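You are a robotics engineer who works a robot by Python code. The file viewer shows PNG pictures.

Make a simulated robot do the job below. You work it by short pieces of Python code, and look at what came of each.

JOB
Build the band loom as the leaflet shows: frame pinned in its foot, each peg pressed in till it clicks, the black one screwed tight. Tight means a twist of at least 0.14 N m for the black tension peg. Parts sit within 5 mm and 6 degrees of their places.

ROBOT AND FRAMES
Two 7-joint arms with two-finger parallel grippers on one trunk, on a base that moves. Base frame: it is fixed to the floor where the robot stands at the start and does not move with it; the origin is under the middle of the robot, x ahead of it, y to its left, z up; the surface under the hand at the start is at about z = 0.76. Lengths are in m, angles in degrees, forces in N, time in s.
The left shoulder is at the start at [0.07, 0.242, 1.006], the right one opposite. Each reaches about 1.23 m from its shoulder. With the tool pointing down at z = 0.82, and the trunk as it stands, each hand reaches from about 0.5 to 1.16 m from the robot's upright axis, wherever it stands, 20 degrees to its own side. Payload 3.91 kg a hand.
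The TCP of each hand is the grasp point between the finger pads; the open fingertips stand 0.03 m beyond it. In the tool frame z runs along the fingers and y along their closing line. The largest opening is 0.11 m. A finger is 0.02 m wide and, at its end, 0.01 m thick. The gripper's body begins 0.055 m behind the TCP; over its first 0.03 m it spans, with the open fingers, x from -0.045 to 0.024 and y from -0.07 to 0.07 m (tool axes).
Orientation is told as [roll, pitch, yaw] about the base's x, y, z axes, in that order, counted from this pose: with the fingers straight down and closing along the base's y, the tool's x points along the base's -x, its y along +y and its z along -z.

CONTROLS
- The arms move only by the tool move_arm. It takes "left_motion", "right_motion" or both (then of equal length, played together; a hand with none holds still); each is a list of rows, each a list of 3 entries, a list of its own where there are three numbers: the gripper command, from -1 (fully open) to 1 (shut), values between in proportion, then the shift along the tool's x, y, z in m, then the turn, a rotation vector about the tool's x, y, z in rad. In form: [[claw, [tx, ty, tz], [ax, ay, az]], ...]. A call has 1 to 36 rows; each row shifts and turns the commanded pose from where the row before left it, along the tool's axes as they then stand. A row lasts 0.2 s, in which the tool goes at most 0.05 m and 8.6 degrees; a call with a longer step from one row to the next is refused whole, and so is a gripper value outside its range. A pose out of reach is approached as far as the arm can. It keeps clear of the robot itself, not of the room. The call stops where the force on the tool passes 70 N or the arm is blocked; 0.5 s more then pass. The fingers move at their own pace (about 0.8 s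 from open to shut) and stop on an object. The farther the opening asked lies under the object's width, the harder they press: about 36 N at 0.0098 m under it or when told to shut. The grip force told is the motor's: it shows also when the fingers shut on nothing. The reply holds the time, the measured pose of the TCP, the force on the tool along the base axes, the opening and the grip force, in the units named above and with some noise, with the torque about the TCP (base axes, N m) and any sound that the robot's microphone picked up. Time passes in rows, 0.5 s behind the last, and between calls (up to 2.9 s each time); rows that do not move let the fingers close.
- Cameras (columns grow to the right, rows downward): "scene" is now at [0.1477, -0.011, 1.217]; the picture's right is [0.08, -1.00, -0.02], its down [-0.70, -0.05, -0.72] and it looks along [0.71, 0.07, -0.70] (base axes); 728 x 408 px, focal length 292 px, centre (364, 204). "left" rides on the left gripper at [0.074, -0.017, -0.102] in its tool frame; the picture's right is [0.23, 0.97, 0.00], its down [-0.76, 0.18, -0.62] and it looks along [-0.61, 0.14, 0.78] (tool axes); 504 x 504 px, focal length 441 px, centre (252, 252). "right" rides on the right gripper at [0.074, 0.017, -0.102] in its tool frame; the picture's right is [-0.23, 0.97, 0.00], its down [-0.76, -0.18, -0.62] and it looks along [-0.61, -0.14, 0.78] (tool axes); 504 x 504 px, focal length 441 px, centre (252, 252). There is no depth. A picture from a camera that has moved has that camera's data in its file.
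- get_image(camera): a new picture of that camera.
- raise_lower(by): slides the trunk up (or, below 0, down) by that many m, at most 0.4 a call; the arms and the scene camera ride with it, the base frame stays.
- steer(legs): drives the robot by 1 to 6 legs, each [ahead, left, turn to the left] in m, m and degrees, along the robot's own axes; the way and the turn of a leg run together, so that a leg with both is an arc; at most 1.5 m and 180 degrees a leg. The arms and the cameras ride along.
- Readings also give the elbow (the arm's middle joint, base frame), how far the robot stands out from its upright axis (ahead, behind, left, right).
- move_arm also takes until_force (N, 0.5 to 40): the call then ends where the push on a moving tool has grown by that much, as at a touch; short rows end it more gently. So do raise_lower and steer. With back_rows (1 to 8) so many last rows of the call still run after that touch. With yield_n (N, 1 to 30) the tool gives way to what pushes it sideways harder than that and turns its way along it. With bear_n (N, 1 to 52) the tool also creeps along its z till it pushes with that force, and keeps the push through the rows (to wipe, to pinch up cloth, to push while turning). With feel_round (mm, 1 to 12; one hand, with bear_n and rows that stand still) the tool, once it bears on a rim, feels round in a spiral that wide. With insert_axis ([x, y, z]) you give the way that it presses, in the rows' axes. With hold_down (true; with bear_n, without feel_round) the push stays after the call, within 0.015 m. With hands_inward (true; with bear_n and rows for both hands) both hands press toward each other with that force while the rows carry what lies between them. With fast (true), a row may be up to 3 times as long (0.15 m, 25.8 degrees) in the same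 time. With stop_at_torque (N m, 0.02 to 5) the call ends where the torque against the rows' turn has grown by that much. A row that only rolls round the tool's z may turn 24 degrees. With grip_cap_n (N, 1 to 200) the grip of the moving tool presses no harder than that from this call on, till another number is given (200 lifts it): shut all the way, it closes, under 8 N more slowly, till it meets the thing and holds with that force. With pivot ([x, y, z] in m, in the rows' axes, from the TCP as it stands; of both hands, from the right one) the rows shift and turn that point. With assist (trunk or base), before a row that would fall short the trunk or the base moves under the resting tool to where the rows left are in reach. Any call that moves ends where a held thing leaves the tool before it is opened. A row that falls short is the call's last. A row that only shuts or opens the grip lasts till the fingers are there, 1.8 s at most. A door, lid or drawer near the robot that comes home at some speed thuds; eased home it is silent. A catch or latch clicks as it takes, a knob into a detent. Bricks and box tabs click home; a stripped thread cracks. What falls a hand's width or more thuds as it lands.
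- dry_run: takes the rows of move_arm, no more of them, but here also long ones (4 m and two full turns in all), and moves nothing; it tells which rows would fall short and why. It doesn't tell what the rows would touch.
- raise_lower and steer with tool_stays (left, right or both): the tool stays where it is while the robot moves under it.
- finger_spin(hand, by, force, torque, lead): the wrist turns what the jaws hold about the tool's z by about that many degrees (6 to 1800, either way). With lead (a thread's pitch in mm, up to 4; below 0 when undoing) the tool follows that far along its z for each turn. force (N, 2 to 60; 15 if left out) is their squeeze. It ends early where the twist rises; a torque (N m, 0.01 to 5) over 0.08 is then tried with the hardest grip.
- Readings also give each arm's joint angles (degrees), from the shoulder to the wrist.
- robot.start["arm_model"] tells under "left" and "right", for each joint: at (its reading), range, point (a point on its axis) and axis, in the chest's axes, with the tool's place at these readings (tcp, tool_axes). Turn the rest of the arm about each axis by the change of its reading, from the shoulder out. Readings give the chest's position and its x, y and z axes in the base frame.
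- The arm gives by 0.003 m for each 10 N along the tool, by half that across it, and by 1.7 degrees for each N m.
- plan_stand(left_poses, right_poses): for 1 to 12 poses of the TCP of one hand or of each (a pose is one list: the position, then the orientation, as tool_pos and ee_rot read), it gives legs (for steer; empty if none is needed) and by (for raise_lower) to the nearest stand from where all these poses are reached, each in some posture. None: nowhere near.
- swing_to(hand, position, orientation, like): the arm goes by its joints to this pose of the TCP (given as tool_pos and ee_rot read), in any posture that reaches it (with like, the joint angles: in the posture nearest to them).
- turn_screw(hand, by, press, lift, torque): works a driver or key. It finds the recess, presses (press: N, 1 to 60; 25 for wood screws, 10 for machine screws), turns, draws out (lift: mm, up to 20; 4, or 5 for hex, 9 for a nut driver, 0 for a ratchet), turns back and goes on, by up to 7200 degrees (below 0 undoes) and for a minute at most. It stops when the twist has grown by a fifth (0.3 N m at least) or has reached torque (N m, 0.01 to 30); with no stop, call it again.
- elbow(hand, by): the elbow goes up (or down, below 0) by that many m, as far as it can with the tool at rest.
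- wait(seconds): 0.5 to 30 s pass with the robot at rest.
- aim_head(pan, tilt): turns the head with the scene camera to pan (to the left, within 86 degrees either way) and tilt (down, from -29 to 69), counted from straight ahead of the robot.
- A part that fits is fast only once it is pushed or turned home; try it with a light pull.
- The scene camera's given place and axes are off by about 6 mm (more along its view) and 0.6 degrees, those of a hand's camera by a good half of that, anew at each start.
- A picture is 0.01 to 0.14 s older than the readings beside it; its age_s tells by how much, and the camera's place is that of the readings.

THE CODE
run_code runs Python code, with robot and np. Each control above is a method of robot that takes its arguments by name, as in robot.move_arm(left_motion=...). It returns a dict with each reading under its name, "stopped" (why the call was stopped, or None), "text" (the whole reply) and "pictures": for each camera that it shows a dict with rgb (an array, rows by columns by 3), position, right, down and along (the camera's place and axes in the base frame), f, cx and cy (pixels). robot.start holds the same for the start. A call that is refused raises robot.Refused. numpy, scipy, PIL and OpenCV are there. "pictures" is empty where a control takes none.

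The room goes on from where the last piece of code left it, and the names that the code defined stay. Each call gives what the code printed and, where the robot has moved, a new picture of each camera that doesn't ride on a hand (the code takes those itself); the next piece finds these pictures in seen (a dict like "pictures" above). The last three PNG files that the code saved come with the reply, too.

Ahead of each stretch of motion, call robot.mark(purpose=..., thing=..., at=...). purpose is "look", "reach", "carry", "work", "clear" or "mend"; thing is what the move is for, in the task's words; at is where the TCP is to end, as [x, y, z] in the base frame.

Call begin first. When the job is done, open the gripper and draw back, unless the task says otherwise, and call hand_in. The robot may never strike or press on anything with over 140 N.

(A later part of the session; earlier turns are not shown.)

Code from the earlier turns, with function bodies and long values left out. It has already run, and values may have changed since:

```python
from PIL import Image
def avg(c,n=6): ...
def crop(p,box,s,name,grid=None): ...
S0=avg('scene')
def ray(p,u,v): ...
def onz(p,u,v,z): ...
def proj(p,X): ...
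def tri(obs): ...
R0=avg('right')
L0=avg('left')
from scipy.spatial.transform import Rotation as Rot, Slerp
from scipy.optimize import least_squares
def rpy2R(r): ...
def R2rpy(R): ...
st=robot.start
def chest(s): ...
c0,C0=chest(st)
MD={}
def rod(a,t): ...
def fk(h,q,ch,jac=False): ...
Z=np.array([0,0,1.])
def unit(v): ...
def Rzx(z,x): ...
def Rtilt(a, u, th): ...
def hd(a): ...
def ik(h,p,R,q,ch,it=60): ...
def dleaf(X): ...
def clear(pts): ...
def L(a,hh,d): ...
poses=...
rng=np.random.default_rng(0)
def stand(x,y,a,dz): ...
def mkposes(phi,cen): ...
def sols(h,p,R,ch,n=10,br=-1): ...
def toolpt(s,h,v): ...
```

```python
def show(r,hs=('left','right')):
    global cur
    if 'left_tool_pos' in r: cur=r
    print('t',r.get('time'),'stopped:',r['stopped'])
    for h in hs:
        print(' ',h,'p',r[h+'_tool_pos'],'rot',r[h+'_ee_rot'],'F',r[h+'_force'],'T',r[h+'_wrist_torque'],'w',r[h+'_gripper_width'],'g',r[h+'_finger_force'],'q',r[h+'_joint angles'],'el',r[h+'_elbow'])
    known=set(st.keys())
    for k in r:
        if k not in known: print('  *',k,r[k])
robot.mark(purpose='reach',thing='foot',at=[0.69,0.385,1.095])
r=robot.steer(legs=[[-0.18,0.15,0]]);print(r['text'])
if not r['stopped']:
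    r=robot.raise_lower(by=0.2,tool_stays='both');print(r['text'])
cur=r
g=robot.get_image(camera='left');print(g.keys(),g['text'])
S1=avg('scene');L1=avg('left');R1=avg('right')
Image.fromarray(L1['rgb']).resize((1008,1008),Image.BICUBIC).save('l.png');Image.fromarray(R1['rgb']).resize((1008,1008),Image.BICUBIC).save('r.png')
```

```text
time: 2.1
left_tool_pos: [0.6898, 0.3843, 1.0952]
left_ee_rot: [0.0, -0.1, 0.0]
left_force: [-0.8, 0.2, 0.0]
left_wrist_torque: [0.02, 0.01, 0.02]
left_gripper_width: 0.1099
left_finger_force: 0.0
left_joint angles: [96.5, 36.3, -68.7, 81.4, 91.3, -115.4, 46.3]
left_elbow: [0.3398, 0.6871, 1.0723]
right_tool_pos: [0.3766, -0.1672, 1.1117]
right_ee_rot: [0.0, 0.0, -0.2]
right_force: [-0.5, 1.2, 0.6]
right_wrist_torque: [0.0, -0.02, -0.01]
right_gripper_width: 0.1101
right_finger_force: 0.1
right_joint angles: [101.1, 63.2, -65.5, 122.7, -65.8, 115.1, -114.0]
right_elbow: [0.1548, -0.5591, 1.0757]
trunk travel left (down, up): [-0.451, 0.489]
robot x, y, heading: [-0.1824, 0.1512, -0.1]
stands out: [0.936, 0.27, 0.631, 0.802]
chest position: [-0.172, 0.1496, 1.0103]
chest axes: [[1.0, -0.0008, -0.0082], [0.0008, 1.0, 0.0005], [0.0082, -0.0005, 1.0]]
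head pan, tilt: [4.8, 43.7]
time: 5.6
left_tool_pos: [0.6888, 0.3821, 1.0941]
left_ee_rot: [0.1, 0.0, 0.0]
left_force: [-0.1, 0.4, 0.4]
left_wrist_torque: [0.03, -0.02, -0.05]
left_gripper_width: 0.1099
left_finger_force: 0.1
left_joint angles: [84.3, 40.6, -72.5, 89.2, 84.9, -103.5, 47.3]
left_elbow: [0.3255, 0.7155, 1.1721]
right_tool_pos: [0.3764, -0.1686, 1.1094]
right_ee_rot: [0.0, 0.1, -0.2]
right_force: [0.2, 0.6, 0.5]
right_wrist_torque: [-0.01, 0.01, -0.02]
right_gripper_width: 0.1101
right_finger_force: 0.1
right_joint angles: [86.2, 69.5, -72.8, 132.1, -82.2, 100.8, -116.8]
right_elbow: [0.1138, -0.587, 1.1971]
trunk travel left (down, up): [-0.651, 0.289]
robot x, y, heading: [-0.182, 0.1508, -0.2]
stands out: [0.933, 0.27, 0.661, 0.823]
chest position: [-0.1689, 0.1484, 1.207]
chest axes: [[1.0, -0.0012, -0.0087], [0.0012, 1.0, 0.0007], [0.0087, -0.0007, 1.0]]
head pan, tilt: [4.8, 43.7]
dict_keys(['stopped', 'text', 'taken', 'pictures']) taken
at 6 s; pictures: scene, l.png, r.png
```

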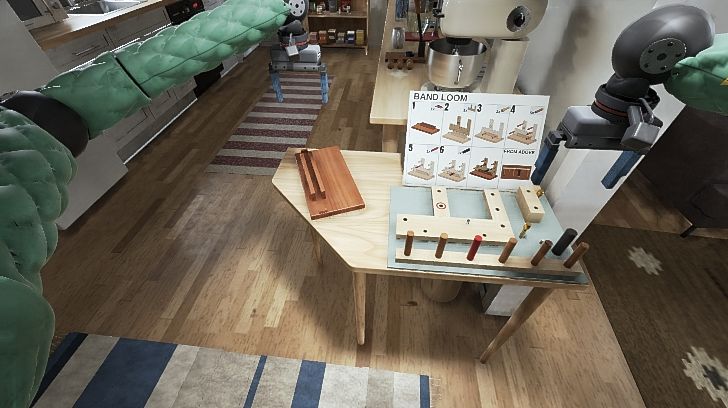

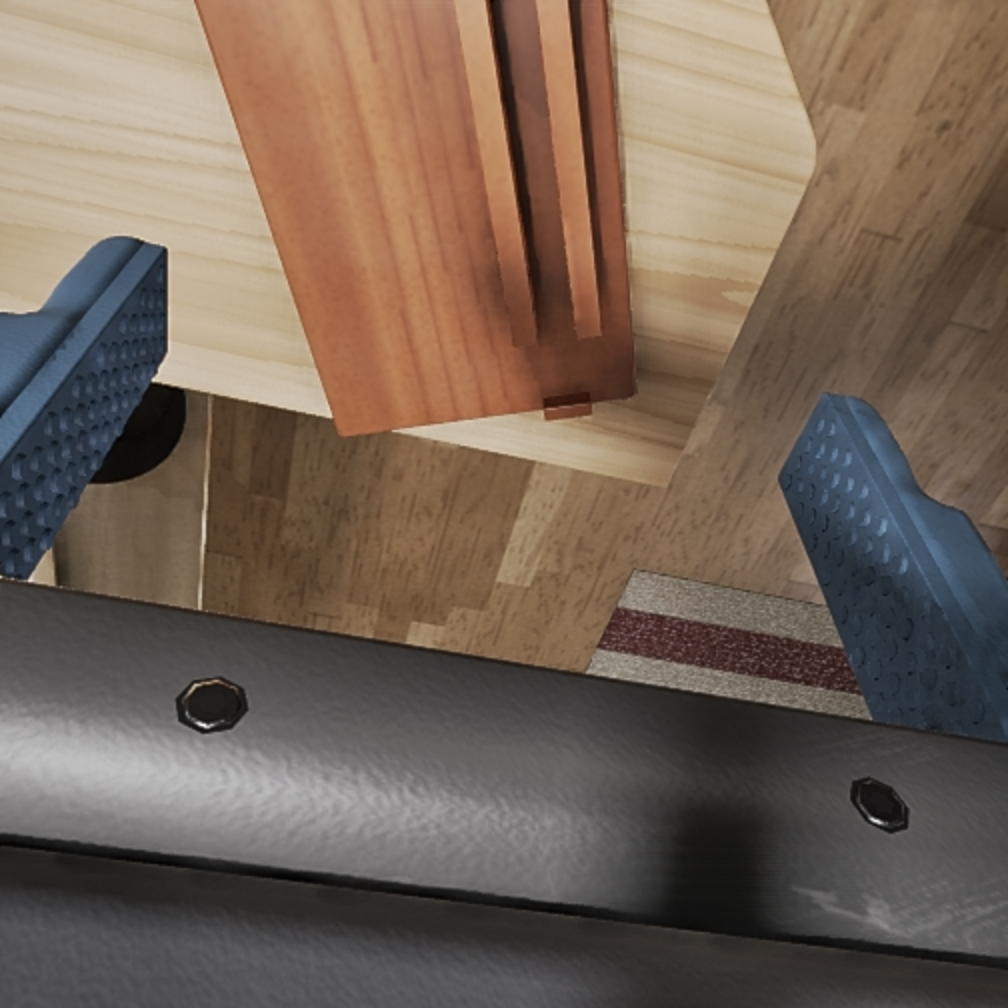

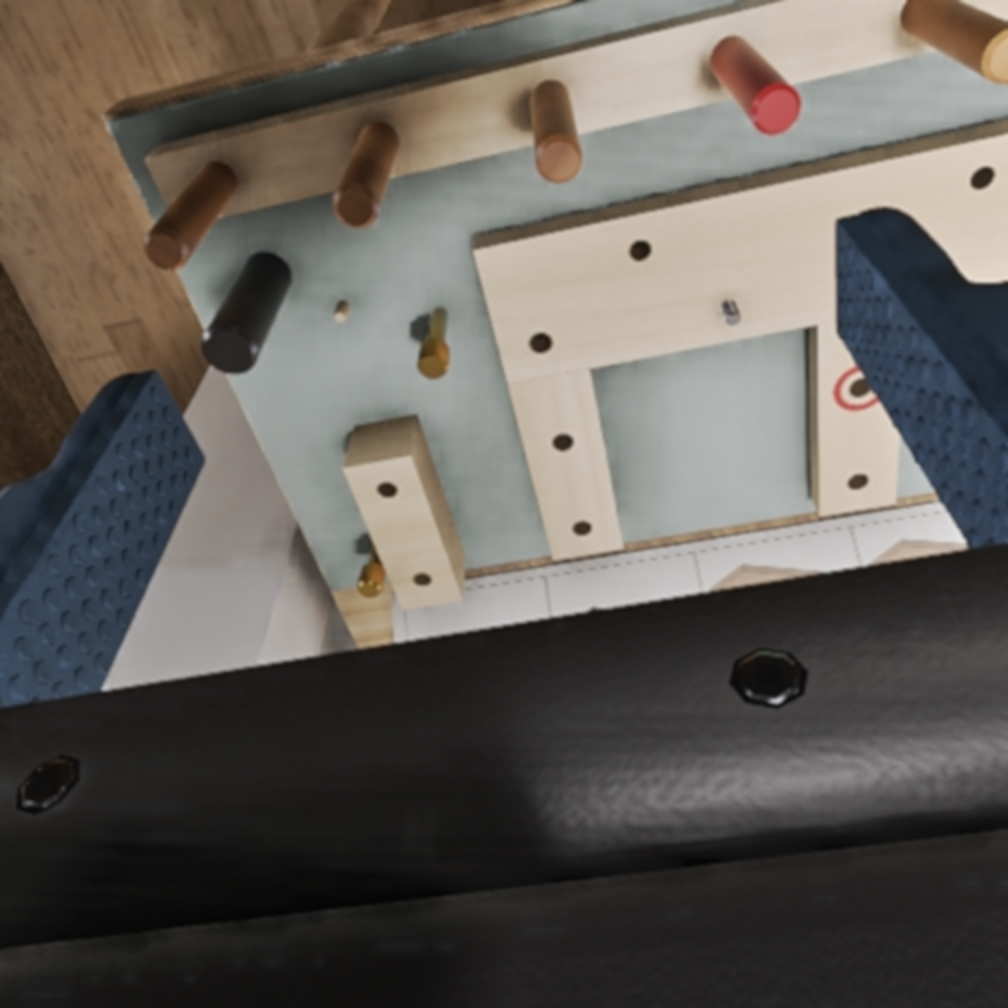

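```python
import cv2
from scipy import ndimage as ndi
def blob(p,u,v,r):
    g=p['rgb'].astype(float).mean(2);x0,y0=max(0,int(u-r)),max(0,int(v-r))
    w=g[y0:int(v+r+1),x0:int(u+r+1)];k=6
    W=cv2.resize(w,None,fx=k,fy=k,interpolation=cv2.INTER_CUBIC)
    iy,ix=int((v-y0)*k),int((u-x0)*k)
    hi=np.percentile(W,75);lo=np.median(W[W<(hi+W.min())/2]);m=W<(hi+lo)/2
    lab,n=ndi.label(m);ys,xs=np.nonzero(m);j=np.argmin((ys-iy)**2+(xs-ix)**2)
    m=ndi.binary_fill_holes(lab==lab[ys[j],xs[j]]);cy,cx=ndi.center_of_mass(m)
    return (round(x0+(cx+.5)/k,2),round(y0+(cy+.5)/k,2))
st1=cur
crop(S1,(380,170,600,290),6.5,'a.png',10)
crop(S1,(520,0,728,200),6,'b.png',10)
crop(S1,(255,0,385,230),6,'c.png',10)
```

```text
at 6 s; pictures: a.png, b.png, c.png
```

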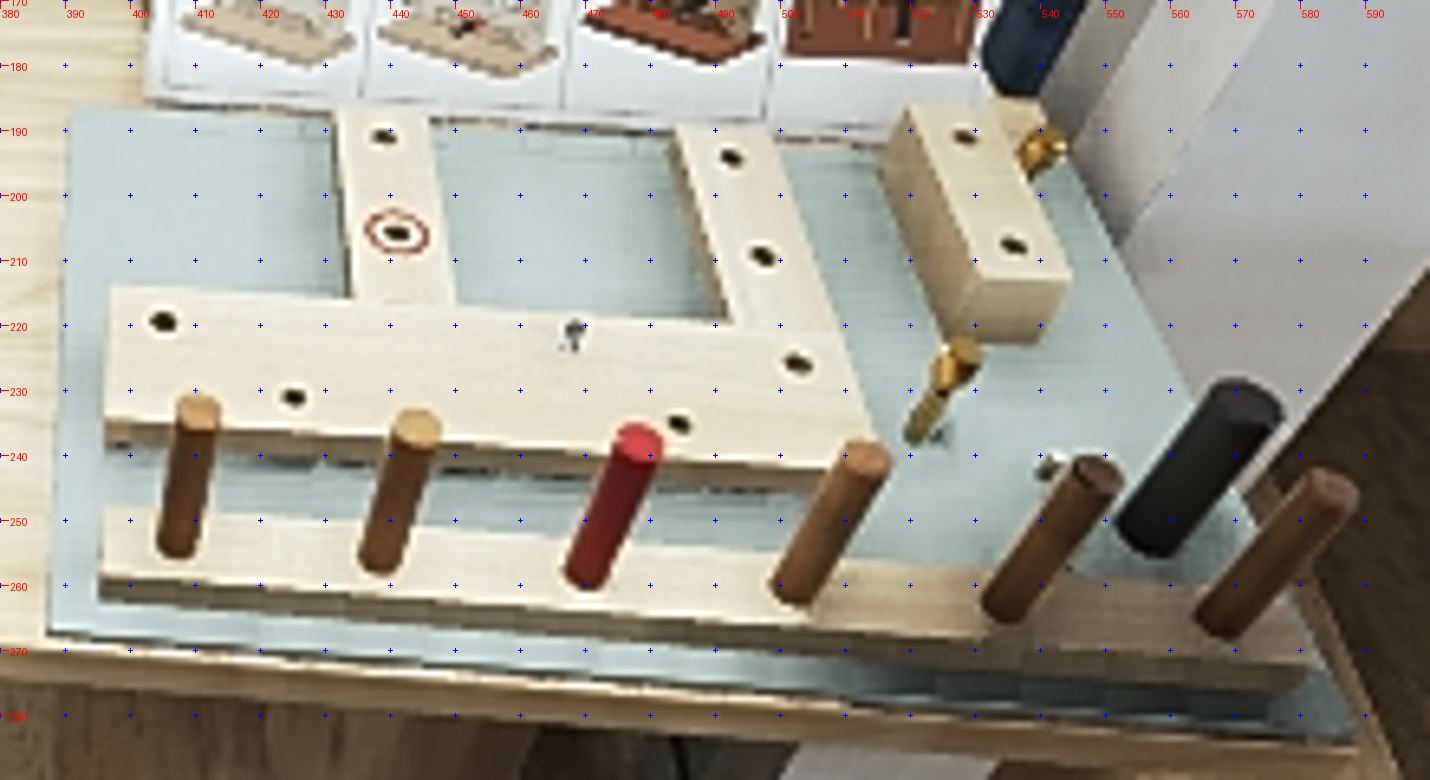

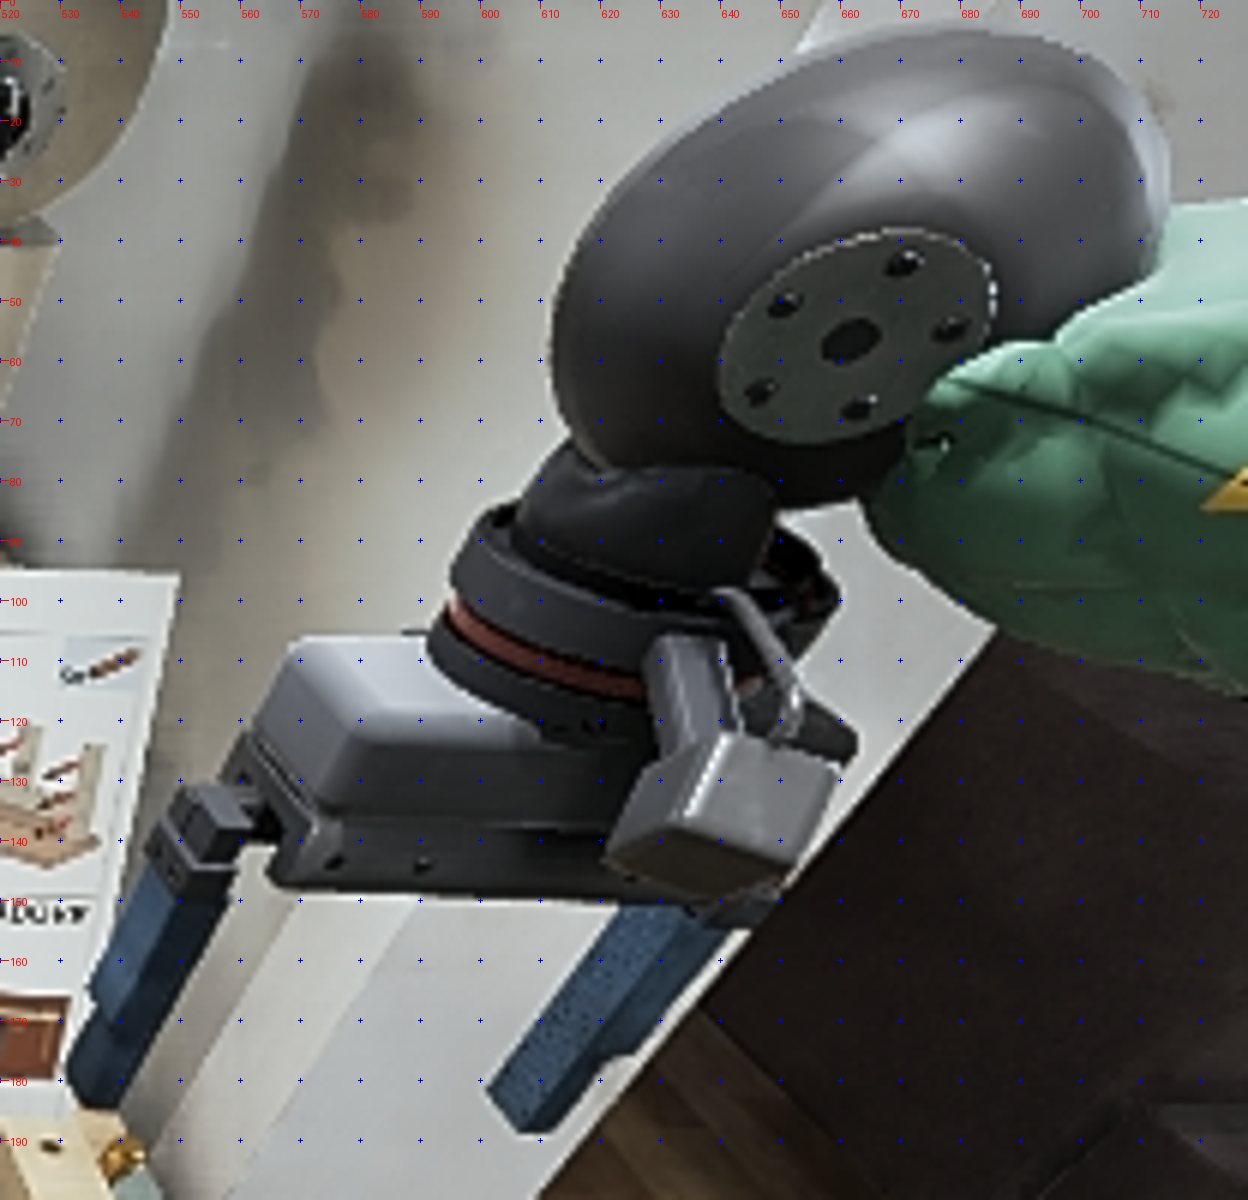

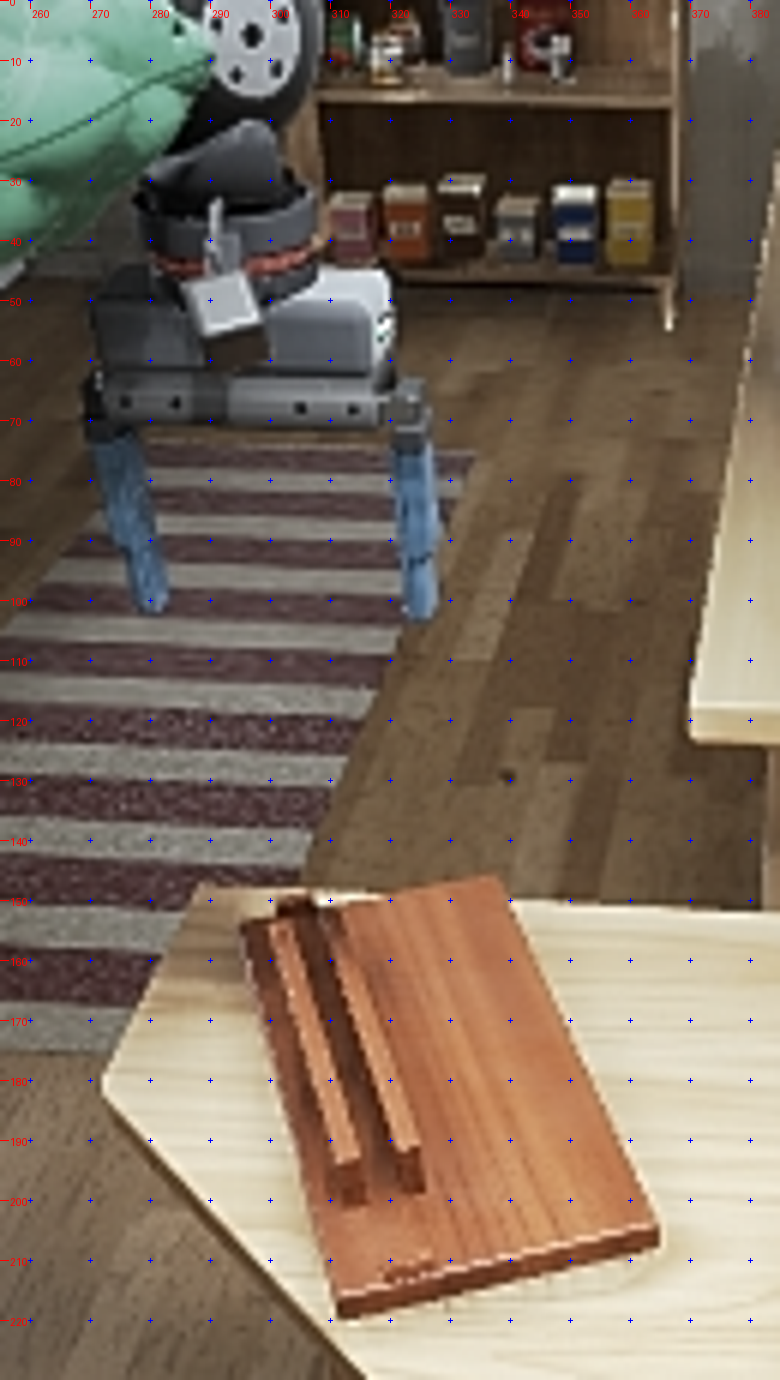

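```python
crop(L1,(150,140,350,255),7,'a.png',10)
crop(R1,(40,30,300,200),5.5,'b.png',10)
crop(R1,(150,140,330,330),6,'c.png',10)
```

```text
at 6 s; pictures: a.png, b.png, c.png
```

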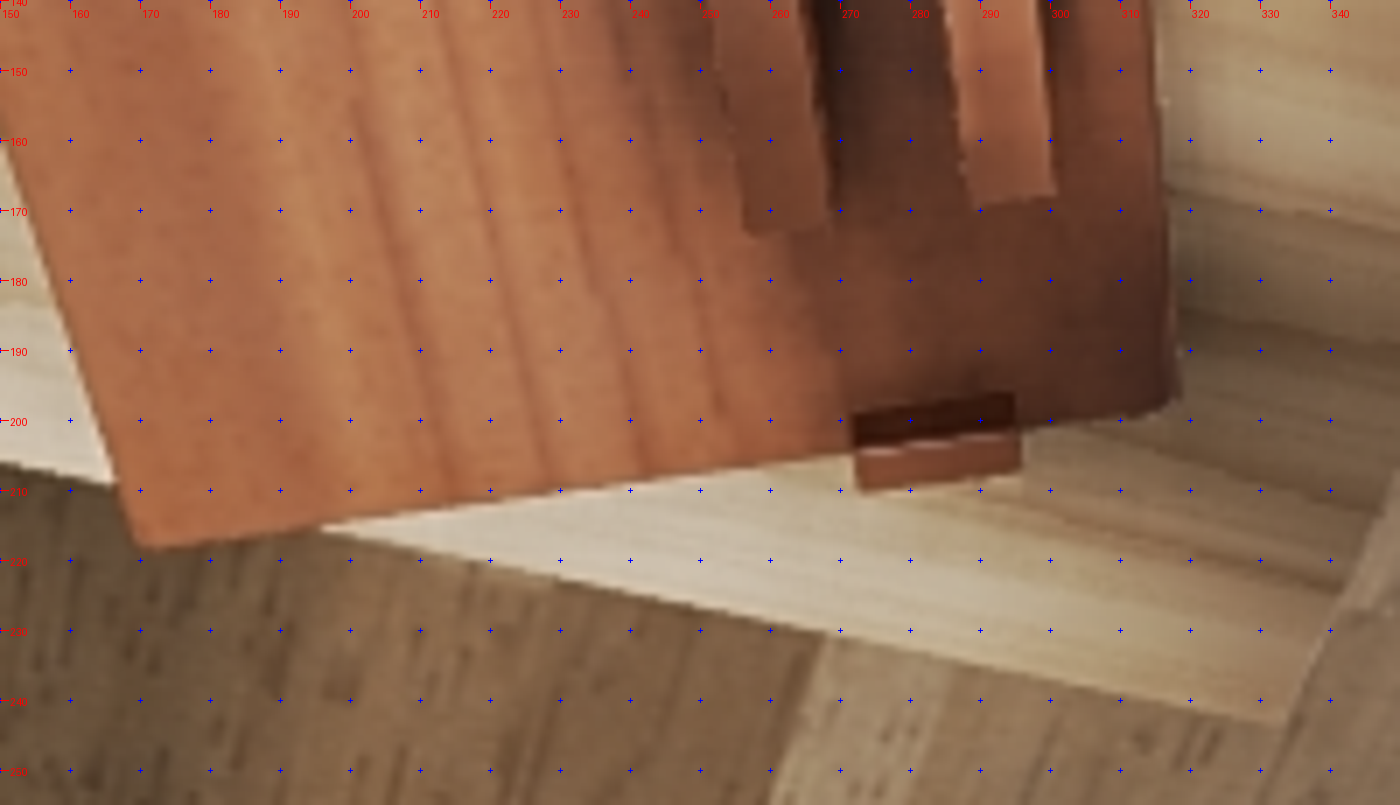

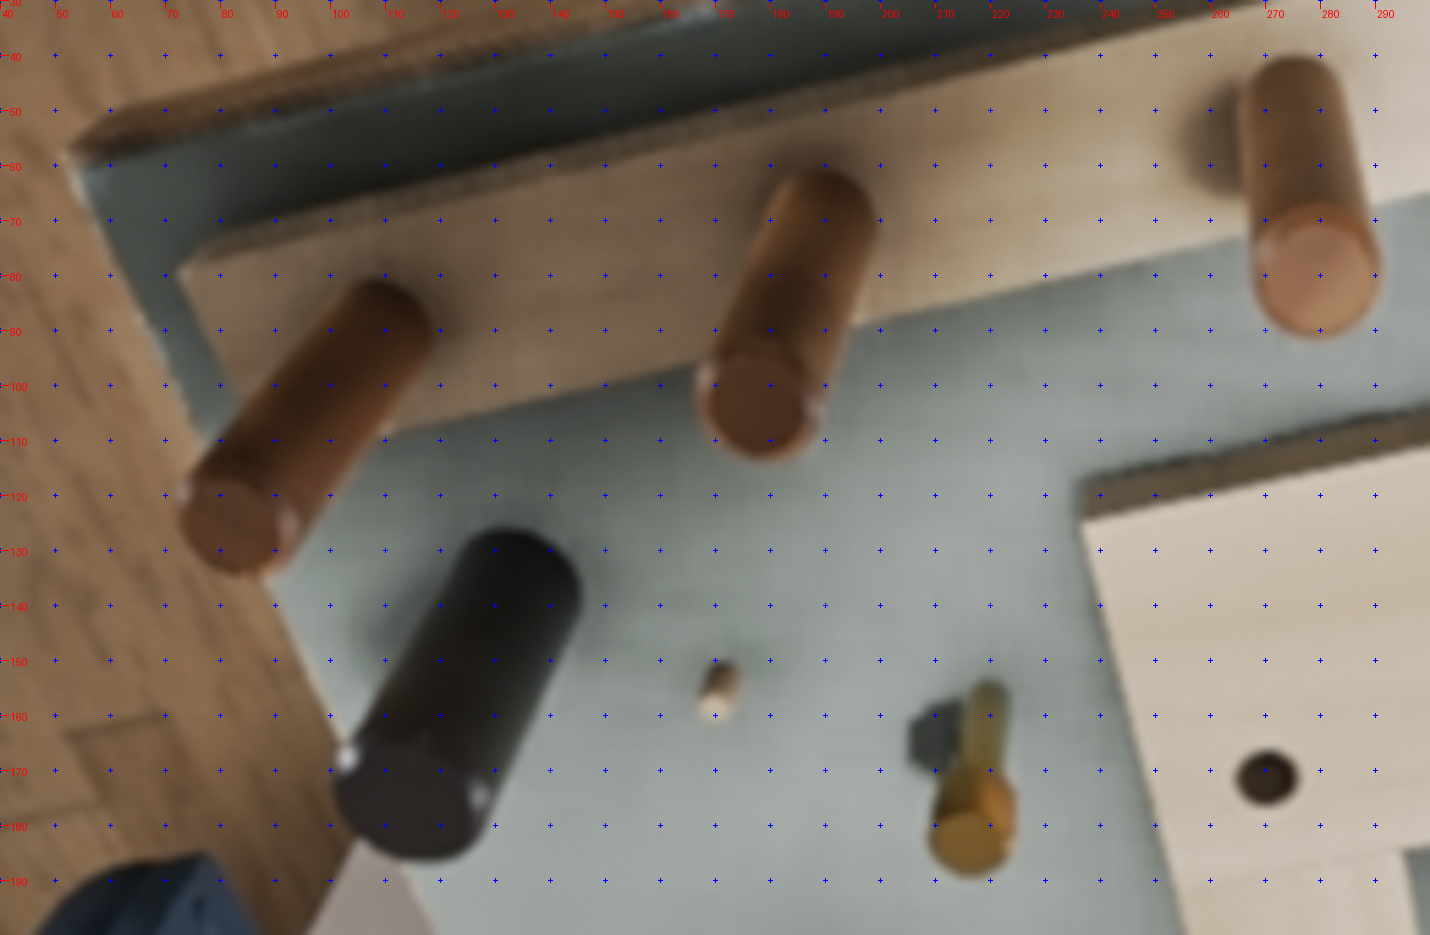

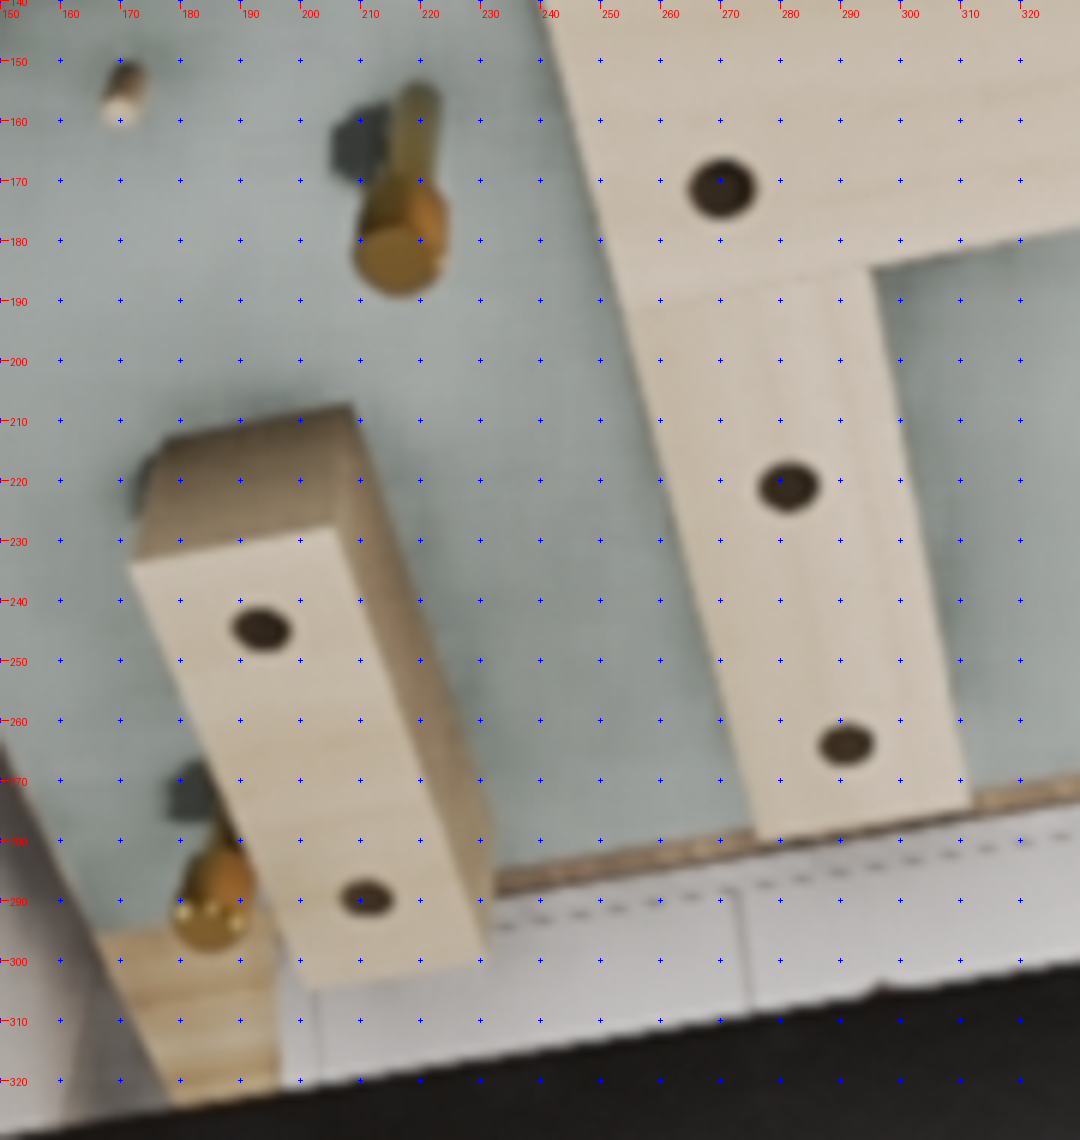

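```python
for p,c in ((S0,'scene'),(S1,'scene'),(L0,'left'),(L1,'left'),(R0,'right'),(R1,'right')): p['cam']=c
_avg=avg
def avg(c,n=5):
    p=_avg(c,n);p['cam']=c;p['st']=cur;return p
OB={}
def add(n,p,u,v,r=0,s=0.5):
    if r: u,v=blob(p,u,v,r);s=0.3
    OB.setdefault(n,[]).append((p,u,v,s))
for n,a,b,c,d in [('h1',(335.6,213.3),(405,219.3),None,None),('p1',(361,230),(425.2,231),None,(491,89)),('p2',(447.3,235.3),(484.5,235.2),None,(320,125)),('r1',(475.8,221.4),(502.6,226),None,(270.3,171.3)),('r2',(470.2,198),(497.4,209.4),(414,15),(281.5,221)),('r3',(465.4,178),(492.5,194.2),(413.5,92),(291,264)),('m',(391.4,174.3),(439,191),None,(429,240.6)),('b1',(525,195),(536,207.7),(295,46.5),(193.5,245)),('b2',(515.3,172.4),(528.5,191),(307,126.5),(211,289.6))]:
    for p,x,r_ in ((S0,a,5),(S1,b,4),(R0,c,12),(R1,d,9)):
        if x: add(n,p,*x,r=r_)
def addm(n,*o):
    for p,u,v in o: add(n,p,u,v)
addm('red',(S0,390.7,194),(S1,441.1,205.8))
addm('frBR',(S0,494,245.7),(R1,236.6,125))
addm('pin1',(S0,511.5,218),(S1,528,224),(R1,216.2,183.3))
addm('pin2',(S0,532.7,171.7),(S1,541.3,191.5),(R0,275.7,126.5),(R1,185,294.3))
addm('peg6',(S0,599.8,251),(S1,585,245.2),(R1,82.5,125.2))
addm('peg5',(S0,540.5,247.5),(S1,548.9,243.2),(R1,177.7,103))
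addm('peg4',(S0,483.7,244),(S1,513.3,240.7),(R1,279.3,79.4))
addm('peg3',(S0,428,240.5),(S1,478.2,238.2),(R1,387.5,54))
addm('peg2',(S0,374.4,237),(S1,444,235.9));addm('peg1',(S0,322.3,233.4),(S1,410.4,233.4))
addm('blk',(S0,578,230),(S1,571.5,232.3),(R1,114,175.5))
addm('fFR',(S0,272,121.1),(S1,338.2,145.8),(L0,351.7,95),(L1,169.5,218.6))
addm('fFL',(S1,294.8,153.8),(L1,318.7,198));addm('fNL',(S0,205.8,210.5),(S1,310.5,215.7));addm('fNR',(S0,286.2,192),(S1,365,203.7))
addm('cFa',(S0,230,126.7),(L1,256.4,174),(L0,501.3,11.5))
addm('cRb',(S0,213.3,129.5),(L1,301,167.6))
addm('cNa',(S0,230,175.2),(S1,324.8,190.7));addm('cNb',(S0,208.8,179.3),(S1,310.7,193.7))
addm('tFL',(S0,211,124.7),(S1,288,147),(L1,334,243.7))
FO=[(R0,st,'right',1,-1,77.5,184.5),(R0,st,'right',-1,-1,102.8,230),(R0,st,'right',1,1,418,109.5),(R0,st,'right',-1,1,418,166),
(L0,st,'left',1,-1,83.8,123.5),(L0,st,'left',-1,-1,83.8,177),(L0,st,'left',1,1,412.3,195.6),(L0,st,'left',-1,1,389,239.3),
(S0,st,'right',-1,-1,679.7,56.5),(S0,st,'right',1,-1,690.5,62),(S0,st,'right',1,1,594.7,60.8),(S1,st1,'right',-1,-1,601,181.5),(S1,st1,'right',1,-1,607,189),(S1,st1,'right',1,1,539.3,185),
(S1,st1,'left',1,1,282.5,102.2),(S1,st1,'left',1,-1,322.7,103.4)]
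CAL={c:np.zeros(7) for c in ('scene','left','right')}
def cal(p,CAL_=None):
    x=(CAL_ or CAL)[p['cam']];M=np.array([p['right'],p['down'],p['along']]).T
    M2=M@Rot.from_rotvec(x[3:6]).as_matrix();q=dict(p)
    q.update(position=p['position']+M@x[:3],right=M2[:,0],down=M2[:,1],along=M2[:,2],f=p['f']*(1+x[6]));return q
COP=[['h1','p1','p2','r1','r2','r3','m','red','frBR'],['peg%d'%i for i in range(1,7)],['b1','b2'],['pin1','pin2'],['fFR','fFL','fNL','fNR'],['cFa','cRb','cNa','cNb']]
def BA(verbose=True):
    global CAL,PT,FG
    names=list(OB);X0=np.array([tri([(cal(p),u,v) for p,u,v,s in OB[n]])[0] for n in names])
    cams=['scene','left','right']
    def res(x,det=False):
        C={c:x[7*i:7*i+7] for i,c in enumerate(cams)};fg=x[21:24];X=dict(zip(names,x[24:].reshape(-1,3)));cache={};out=[];D={}
        def cc(p):
            if id(p) not in cache: cache[id(p)]=cal(p,C)
            return cache[id(p)]
        for n in names:
            for p,u,v,s in OB[n]:
                e=proj(cc(p),X[n])-[u,v];out+=list(e/s);D.setdefault(n,[]).append(np.round(e,1).tolist())
        for p,s,h,sx,sy,u,v in FO:
            e=proj(cc(p),toolpt(s,h,[sx*(0.01+fg[0]),sy*(s[h+'_gripper_width']/2+fg[1]),0.03+fg[2]]))-[u,v];out+=list(e/0.8);D.setdefault('fing',[]).append(np.round(e,1).tolist())
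        for c in cams:
            k=1 if c=='scene' else 0.6;out+=list(C[c]/np.array([.006*k,.006*k,.008*k,.0105*k,.0105*k,.0105*k,.005]))
        out+=list(fg/[.0005,.0004,.001])
        for g in COP:
            z=np.array([X[n][2] for n in g]);out+=list((z-z.mean())/0.0004)
        return (np.array(out),D) if det else np.array(out)
    x0=np.r_[np.concatenate([CAL[c] for c in cams]),0,0,0,X0.ravel()]
    s=least_squares(res,x0,loss='soft_l1',f_scale=2,x_scale=1e-3)
    CAL={c:s.x[7*i:7*i+7] for i,c in enumerate(cams)};FG=s.x[21:24];PT=dict(zip(names,s.x[24:].reshape(-1,3)))
    sd=np.sqrt(np.diag(np.linalg.inv(s.jac.T@s.jac)))
    r_,D=res(s.x,True);print('rms',np.sqrt((r_**2).mean()),'FG',FG)
    for i,c in enumerate(cams): print(c,CAL[c],'sd',sd[7*i:7*i+7])
    if verbose:
        for n in names: print(n,PT[n],D[n])
        print(D['fing'])
BA()
```

```text
rms 0.38126534533196754 FG [-0.0004  0.0001  0.    ]
scene [-0.0035  0.0078 -0.0041 -0.0075 -0.0022  0.0022  0.0003] sd [0.001  0.001  0.0015 0.001  0.0011 0.0011 0.0026]
left [-0.0006  0.0018 -0.0008  0.0056  0.0052 -0.0045  0.0017] sd [0.0007 0.0009 0.0013 0.0039 0.0037 0.0019 0.0045]
right [ 0.0028  0.0023  0.0049 -0.0042 -0.0034  0.0027  0.002 ] sd [0.0003 0.0007 0.0012 0.0018 0.0016 0.0012 0.0033]
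h1 [0.5346 0.0896 0.7917] [[0.0, 0.0], [-0.0, -0.0]]
p1 [0.4948 0.0348 0.7916] [[0.1, 0.0], [0.0, 0.1], [0.0, 0.0]]
p2 [ 0.4929 -0.1256  0.7917] [[-0.1, -0.0], [0.0, 0.0], [-0.0, -0.0]]
r1 [ 0.5313 -0.1837  0.7916] [[-0.1, -0.1], [-0.0, -0.1], [-0.1, -0.0]]
r2 [ 0.5967 -0.1845  0.7916] [[-0.1, -0.1], [0.0, -0.0], [-0.0, -0.1], [0.0, 0.0]]
r3 [ 0.6628 -0.1853  0.7916] [[-0.1, -0.2], [0.0, 0.0], [-0.0, -0.0], [0.0, -0.0]]
m [ 0.665  -0.0198  0.7917] [[0.0, 0.0], [-0.1, 0.1], [-0.0, 0.0]]
b1 [ 0.5933 -0.287   0.8098] [[-0.2, -0.1], [-0.1, -0.1], [-0.1, -0.1], [0.0, 0.1]]
b2 [ 0.6654 -0.2879  0.8099] [[-0.2, -0.1], [-0.1, -0.0], [-0.1, -0.1], [-0.0, 0.0]]
red [ 0.5993 -0.0191  0.7917] [[0.0, 0.0], [-0.1, -0.0]]
frBR [ 0.4737 -0.2052  0.7917] [[0.3, 0.5], [0.2, 0.2]]
pin1 [ 0.5149 -0.2361  0.8231] [[0.3, 0.1], [0.2, 0.0], [0.2, 0.0]]
pin2 [ 0.6529 -0.3163  0.8231] [[0.3, 0.2], [-0.1, -0.3], [0.2, 0.2], [-0.1, -0.3]]
peg6 [ 0.4145 -0.3158  0.8683] [[-0.2, 0.1], [-0.0, 0.3], [-0.1, 0.1]]
peg5 [ 0.4152 -0.2352  0.8683] [[0.1, 0.1], [-0.0, -0.1], [0.1, 0.0]]
peg4 [ 0.4159 -0.1548  0.8683] [[-0.1, 0.1], [0.2, 0.0], [0.0, 0.0]]
peg3 [ 0.4166 -0.0746  0.8682] [[0.2, 0.3], [0.5, 0.2], [0.3, 0.2]]
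peg2 [0.4183 0.006  0.8683] [[-0.1, 0.0], [0.2, -0.1]]
peg1 [0.4199 0.0861 0.8683] [[-0.1, 0.1], [0.1, -0.1]]
blk [ 0.4723 -0.3203  0.8469] [[-0.1, -0.0], [0.4, 0.1], [0.1, 0.0]]
fFR [0.9112 0.3407 0.7813] [[0.3, 0.1], [-0.2, 0.0], [-0.1, -0.1], [0.1, 0.1]]
fFL [0.8463 0.4963 0.7812] [[-0.5, -0.0], [-0.1, -0.0]]
fNL [0.5365 0.367  0.7812] [[-0.3, -0.4], [0.4, 0.4]]
fNR [0.6021 0.2116 0.7813] [[0.1, 0.2], [-0.2, -0.3]]
cFa [0.8149 0.4182 0.8165] [[0.4, -0.2], [0.3, -0.3], [-0.2, 0.1]]
cRb [0.7988 0.458  0.8163] [[0.3, -0.3], [0.1, -0.1]]
cNa [0.612  0.334  0.8163] [[-0.3, -0.2], [0.4, 0.1]]
cNb [0.5955 0.3744 0.8163] [[-0.3, -0.2], [0.4, 0.1]]
tFL [0.9148 0.5422 0.7624] [[-0.1, -0.1], [0.1, 0.3], [0.0, 0.0]]
[[0.1, -0.3], [-0.1, -0.4], [0.0, 0.2], [0.1, 0.3], [0.1, -0.1], [-0.4, 0.3], [0.1, 0.1], [-0.0, -0.1], [-0.4, -0.3], [-0.5, -0.4], [0.4, -0.1], [0.2, 0.5], [-0.3, 0.2], [0.7, 0.8], [-0.5, 0.1], [0.4, 0.4]]
at 6 s; pictures: none, as the robot has not moved
```

```python
def oz(p,u,v,z): return onz(cal(p),u,v,z)
def pj(p,X): return proj(cal(p),X)
for n,p,u,v in [('tL',S0,174.5,166),('tL',L1,408,80),('tN',S0,247,286),('tfar',L1,195,215),('tfar',L1,80,191),('leafL',S0,347,169),('leafR',R0,273.5,158)]: print(n,oz(p,u,v,0.763))
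print('leaf top',tri([(cal(S0),348.8,35),(cal(S1),410,90.5)]),tri([(cal(S0),544,36.5),(cal(S1),550,96)]))
for n,p,u,v in [('TL',S0,325,205.5),('BL',S1,396,234.5),('mTL',S0,382.3,168),('mTR',S0,402,169),('mBL',S0,379,208),('mBR',S0,401.5,209.3),('mBR',R1,408.5,162),('mTR',R1,409.5,258.5),('mTL',R1,448,253),('rBL',R1,295,184.3),('rTL',R1,312,274.3),('rTR',R1,276,280)]: print(n,oz(p,u,v,0.7917))
print('cheeks',[oz(L1,u,v,0.8163) for u,v in [(256.4,174),(269,172),(288.7,169.3),(301,167.6),(228,2),(243,2),(268,2),(283,2)]])
print('stop',tri([(cal(L1),272.3,204.5),(cal(L0),488.5,69)]),oz(L1,271.7,199,.7812),oz(L1,294.7,196,.7812))
def vert(p,u,v,X):
    s=least_squares(lambda z:pj(p,[X[0],X[1],z[0]])-[u,v],[0.78]);return s.x[0],np.round(s.fun,1)
print('frame bottom',vert(S0,491.5,252,PT['frBR']),vert(R1,237,117.5,PT['frBR']))
print('pin bottom',vert(R1,219.6,157.3,PT['pin1']),vert(S0,502.3,238,PT['pin1']),'head bottom',vert(R1,217.2,176,PT['pin1']),vert(S0,509.5,223.5,PT['pin1']))
print('peg bottom',vert(R1,274.7,49,PT['peg4']),vert(S0,471,274.3,PT['peg4']),vert(S0,421.7,270.7,PT['peg3']),'blk',vert(R1,134,137.5,PT['blk']))
print('block',[oz(R0,u,v,0.81) for u,v in [(290,153),(331.5,144.3),(268,26.5),(315.7,15)]])
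```

```text
tL [0.7028 0.5398 0.763 ]
tL [0.7113 0.5432 0.763 ]
tN [0.3804 0.2234 0.763 ]
tfar [0.9119 0.3681 0.763 ]
tfar [0.9097 0.2369 0.763 ]
leafL [0.7167 0.0913 0.763 ]
leafR [ 0.7133 -0.3288  0.763 ]
leaf top (array([0.8694, 0.0905, 1.0245]), [array([ 0.1, -0.1]), array([-0. ,  0.1])]) (array([ 0.856 , -0.3273,  1.0263]), [array([ 0.2, -0.1]), array([-0.1,  0.1])])
TL [0.5561 0.1151 0.7917]
BL [0.4768 0.1157 0.7917]
mTL [0.6886 0.0023 0.7917]
mTR [ 0.6875 -0.0438  0.7917]
mBL [0.556  0.0039 0.7917]
mBR [ 0.5553 -0.0416  0.7917]
mBR [ 0.5537 -0.0416  0.7917]
mTR [ 0.6873 -0.0427  0.7917]
mTL [0.6892 0.0028 0.7917]
rBL [ 0.5525 -0.161   0.7917]
rTL [ 0.6853 -0.1626  0.7917]
rTR [ 0.6844 -0.2087  0.7917]
cheeks [array([0.8154, 0.418 , 0.8163]), array([0.8105, 0.4293, 0.8163]), array([0.8034, 0.4469, 0.8163]), array([0.7989, 0.4579, 0.8163]), array([0.6784, 0.3619, 0.8163]), array([0.6757, 0.373 , 0.8163]), array([0.6713, 0.3915, 0.8163]), array([0.6686, 0.4027, 0.8163])]
stop (array([0.8589, 0.4464, 0.7926]), [array([-0.2, -0.4]), array([0.3, 0.5])]) [0.8595 0.4466 0.7812] [0.85   0.4701 0.7812]
frame bottom (np.float64(0.7743589557029715), array([0., 0.])) (np.float64(0.7722176590399104), array([0.4, 0. ]))
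pin bottom (np.float64(0.7665228593167643), array([0.2, 0. ])) (np.float64(0.7668085270769532), array([-0.3, -0.2])) head bottom (np.float64(0.8082194565705465), array([0.2, 0. ])) (np.float64(0.8089280272182975), array([-0.3, -0.2]))
peg bottom (np.float64(0.7824065112329177), array([ 0.2, -0. ])) (np.float64(0.7872813253523829), array([-0.5, -0.2])) (np.float64(0.787387612088457), array([0., 0.])) blk (np.float64(0.7631032038571876), array([-0.7, -0.4]))
block [array([ 0.6882, -0.3088,  0.81  ]), array([ 0.6884, -0.2681,  0.81  ]), array([ 0.5728, -0.3061,  0.81  ]), array([ 0.5734, -0.2668,  0.81  ])]
at 6 s; pictures: none, as the robot has not moved
```

```python
def G(w): return float(np.clip(1-2*w/0.11,-1,1))
GW={'left':0.11,'right':0.11}
def pose(h): return np.array(cur[h+'_tool_pos']),rpy2R(cur[h+'_ee_rot'])
def rv(Ra,Rb): return Rot.from_matrix(Ra.T@Rb).as_rotvec()
def rm(v): return Rot.from_rotvec(v).as_matrix()
def path(h,wps,v=0.04,w=7.5,blend=0.8,n=None,start=None,ease=True):
    # wps: (p,R[,width]); returns poses, one per row, corners rounded
    p0,R0_=start or pose(h);W=[(p0,R0_,GW[h])]
    for x in wps: W.append((np.array(x[0],float),W[-1][1] if x[1] is None else x[1],x[2] if len(x)>2 else W[-1][2]))
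    d=[max(np.linalg.norm(b[0]-a[0])/v,np.degrees(np.linalg.norm(rv(a[1],b[1])))/w,0.05) for a,b in zip(W,W[1:])]
    T=np.r_[0,np.cumsum(d)]
    def at(t):
        t=np.clip(t,0,T[-1]);i=min(np.searchsorted(T,t,'right')-1,len(d)-1);s=(t-T[i])/d[i];a,b=W[i],W[i+1]
        return a[0]+(b[0]-a[0])*s,a[1]@rm(rv(a[1],b[1])*s),a[2]+(b[2]-a[2])*s
    def mix(a,b,s): return a[0]+(b[0]-a[0])*s,a[1]@rm(rv(a[1],b[1])*s),a[2]+(b[2]-a[2])*s
    def sm(t):
        for i in range(1,len(d)):
            b=min(blend,d[i-1]*.45,d[i]*.45)
            if abs(t-T[i])<b:
                s=(t-T[i]+b)/(2*b);x=mix(mix(at(T[i]-b),W[i],s),mix(W[i],at(T[i]+b),s),s);return x[0],x[1],at(t)[2]
        return at(t)
    N=n or int(np.ceil(T[-1]+(1.2 if ease and T[-1]>1 else 0)));wt=np.ones(N)
    if ease and N>2: wt[0]=.5;wt[-1]=.35
    ts=np.cumsum(wt)/wt.sum()*T[-1]
    return [(p0,R0_,GW[h])]+[sm(t) for t in ts]
def rows(ps): return [[G(b[2]),(a[1].T@(b[0]-a[0])).tolist(),rv(a[1],b[1]).tolist()] for a,b in zip(ps,ps[1:])]
def mv(h,rw,quiet=False,**k):
    global cur
    r=robot.move_arm(**{h+'_motion':rw},**k);cur=r;GW[h]=(1-rw[-1][0])*0.055
    if not quiet: show(r,(h,))
    return r
def go(h,wps,v=0.04,w=7.5,blend=0.8,check=True,**k):
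    rw=rows(path(h,wps,v,w,blend))
    if check:
        d=robot.dry_run(**{h+'_motion':rw})
        if 'every row is in reach' not in d['text']: raise RuntimeError(d['text'])
    return mv(h,rw,**k)
def grip(h,w,**k): return mv(h,[[G(w),[0,0,0],[0,0,0]]],**k)
def snap(c,name=None,s=2):
    p=avg(c)
    if name: crop(p,(0,0,504,380) if c!='scene' else (0,0,728,408),s,name,20 if c!='scene' else None)
    return p
CH=(PT['cFa']+PT['cRb']+PT['cNa']+PT['cNb'])/4;print(CH)
Rg=rpy2R([0,0,22.55]);pg=np.array([CH[0],CH[1],0.818])
robot.mark(purpose='reach',thing='foot',at=pg.tolist())
r=go('left',[(pg+0.07*Z,Rg,0.07),(pg,Rg)])
print(r['pictures'].keys())
L2=snap('left','l.png')
if not r['stopped'] and np.linalg.norm(r['left_force'])<4: grip('left',0)
```

```text
[0.7053 0.3961 0.8164]
t 8.5 stopped: None
  left p [0.7054, 0.3994, 0.8175] rot [0.0, 0.0, 22.6] F [-0.2, 0.2, 0.4] T [-0.02, -0.01, -0.03] w 0.0689 g 0.0 q [68.4, 39.5, -77.2, 82.9, 73.5, -86.3, 64.7] el [0.3041, 0.7069, 1.0495]
  * left joints allow a turn about the tool's z of [230.0, -110.0]
dict_keys([])
t 9.6 stopped: None
  left p [0.7039, 0.3994, 0.8179] rot [0.0, 0.1, 22.6] F [-0.1, -1.7, 1.7] T [-0.29, -0.54, 0.13] w 0.0428 g 36.1 q [68.4, 39.4, -77.2, 82.9, 73.5, -86.4, 64.7] el [0.3057, 0.7071, 1.0523]
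  * left_mean force [0.4, -1.14, 0.79]
  * right_mean force [0.04, 0.04, 0.34]
  * left joints allow a turn about the tool's z of [230.0, -110.0]
at 10 s; pictures: scene, l.png
```

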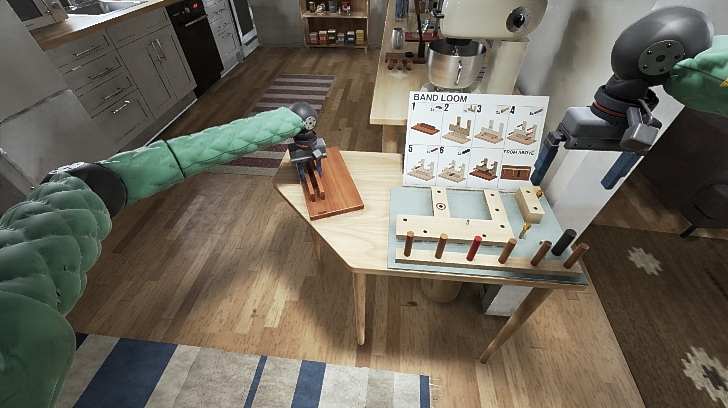

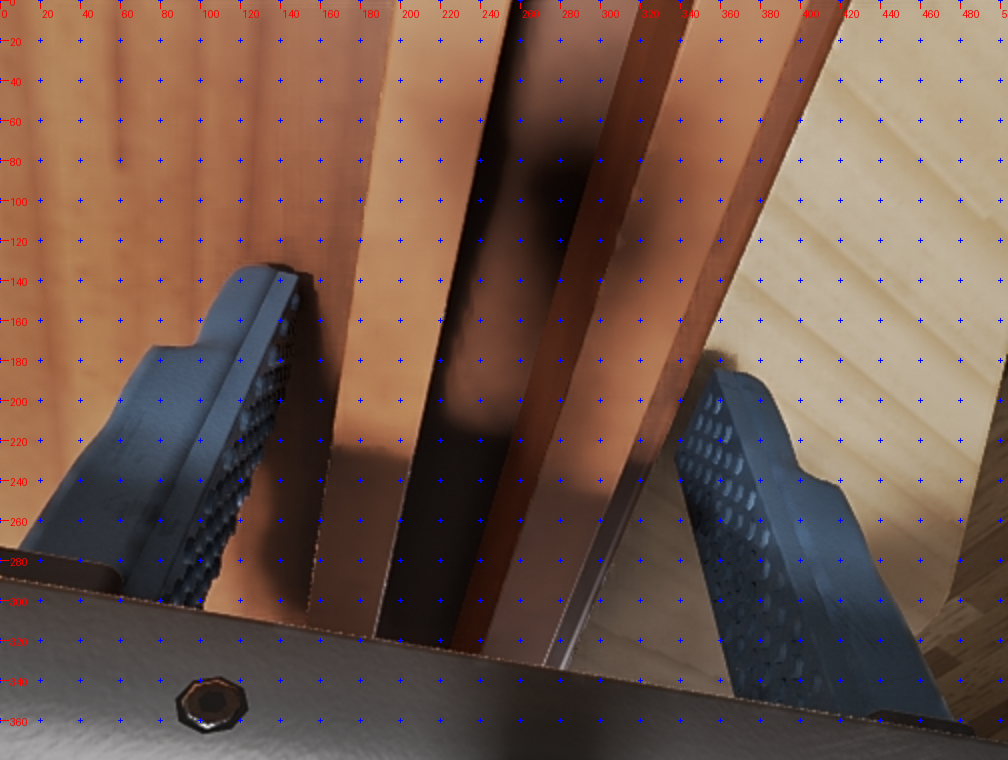

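```python
PHI=-172;n_=hd(PHI);e_=hd(PHI+90)
cen=np.array([0.775,0.33,0]);pt=cen-0.046*n_;pt[2]=0.8175
robot.mark(purpose='carry',thing='foot',at=pt.tolist())
r=mv('left',[[1,[0,0,-0.009],[0,0,0]]]*2,until_force=25)
Lh=snap('left','l.png')
if not r['stopped']:
    Rt=rpy2R([0,0,PHI+90])
    r=go('left',[(pt+0.018*Z,Rt)],w=8)
    Lh2=snap('left','l2.png');S2=avg('scene');crop(S2,(250,90,430,240),7,'a.png',10)
```

```text
t 10.8 stopped: None
  left p [0.7043, 0.3992, 0.8373] rot [0.3, 0.0, 22.6] F [0.1, 0.3, -9.0] T [0.35, 0.14, -0.02] w 0.0428 g 36.2 q [69.7, 39.8, -77.6, 83.8, 74.3, -87.3, 65.3] el [0.3057, 0.7079, 1.063]
  * left joints allow a turn about the tool's z of [230.0, -110.0]
t 14.9 stopped: None
  left p [0.8216, 0.3354, 0.8348] rot [0.3, -0.3, -82.1] F [0.2, -0.6, -9.8] T [0.06, -0.36, 0.0] w 0.0428 g 36.0 q [75.7, 25.3, -82.8, 60.1, 78.2, -83.6, -47.5] el [0.3805, 0.5908, 1.0869]
  * left joints allow a turn about the tool's z of [120.0, -220.0]
at 15 s; pictures: scene, l.png, l2.png, a.png
```

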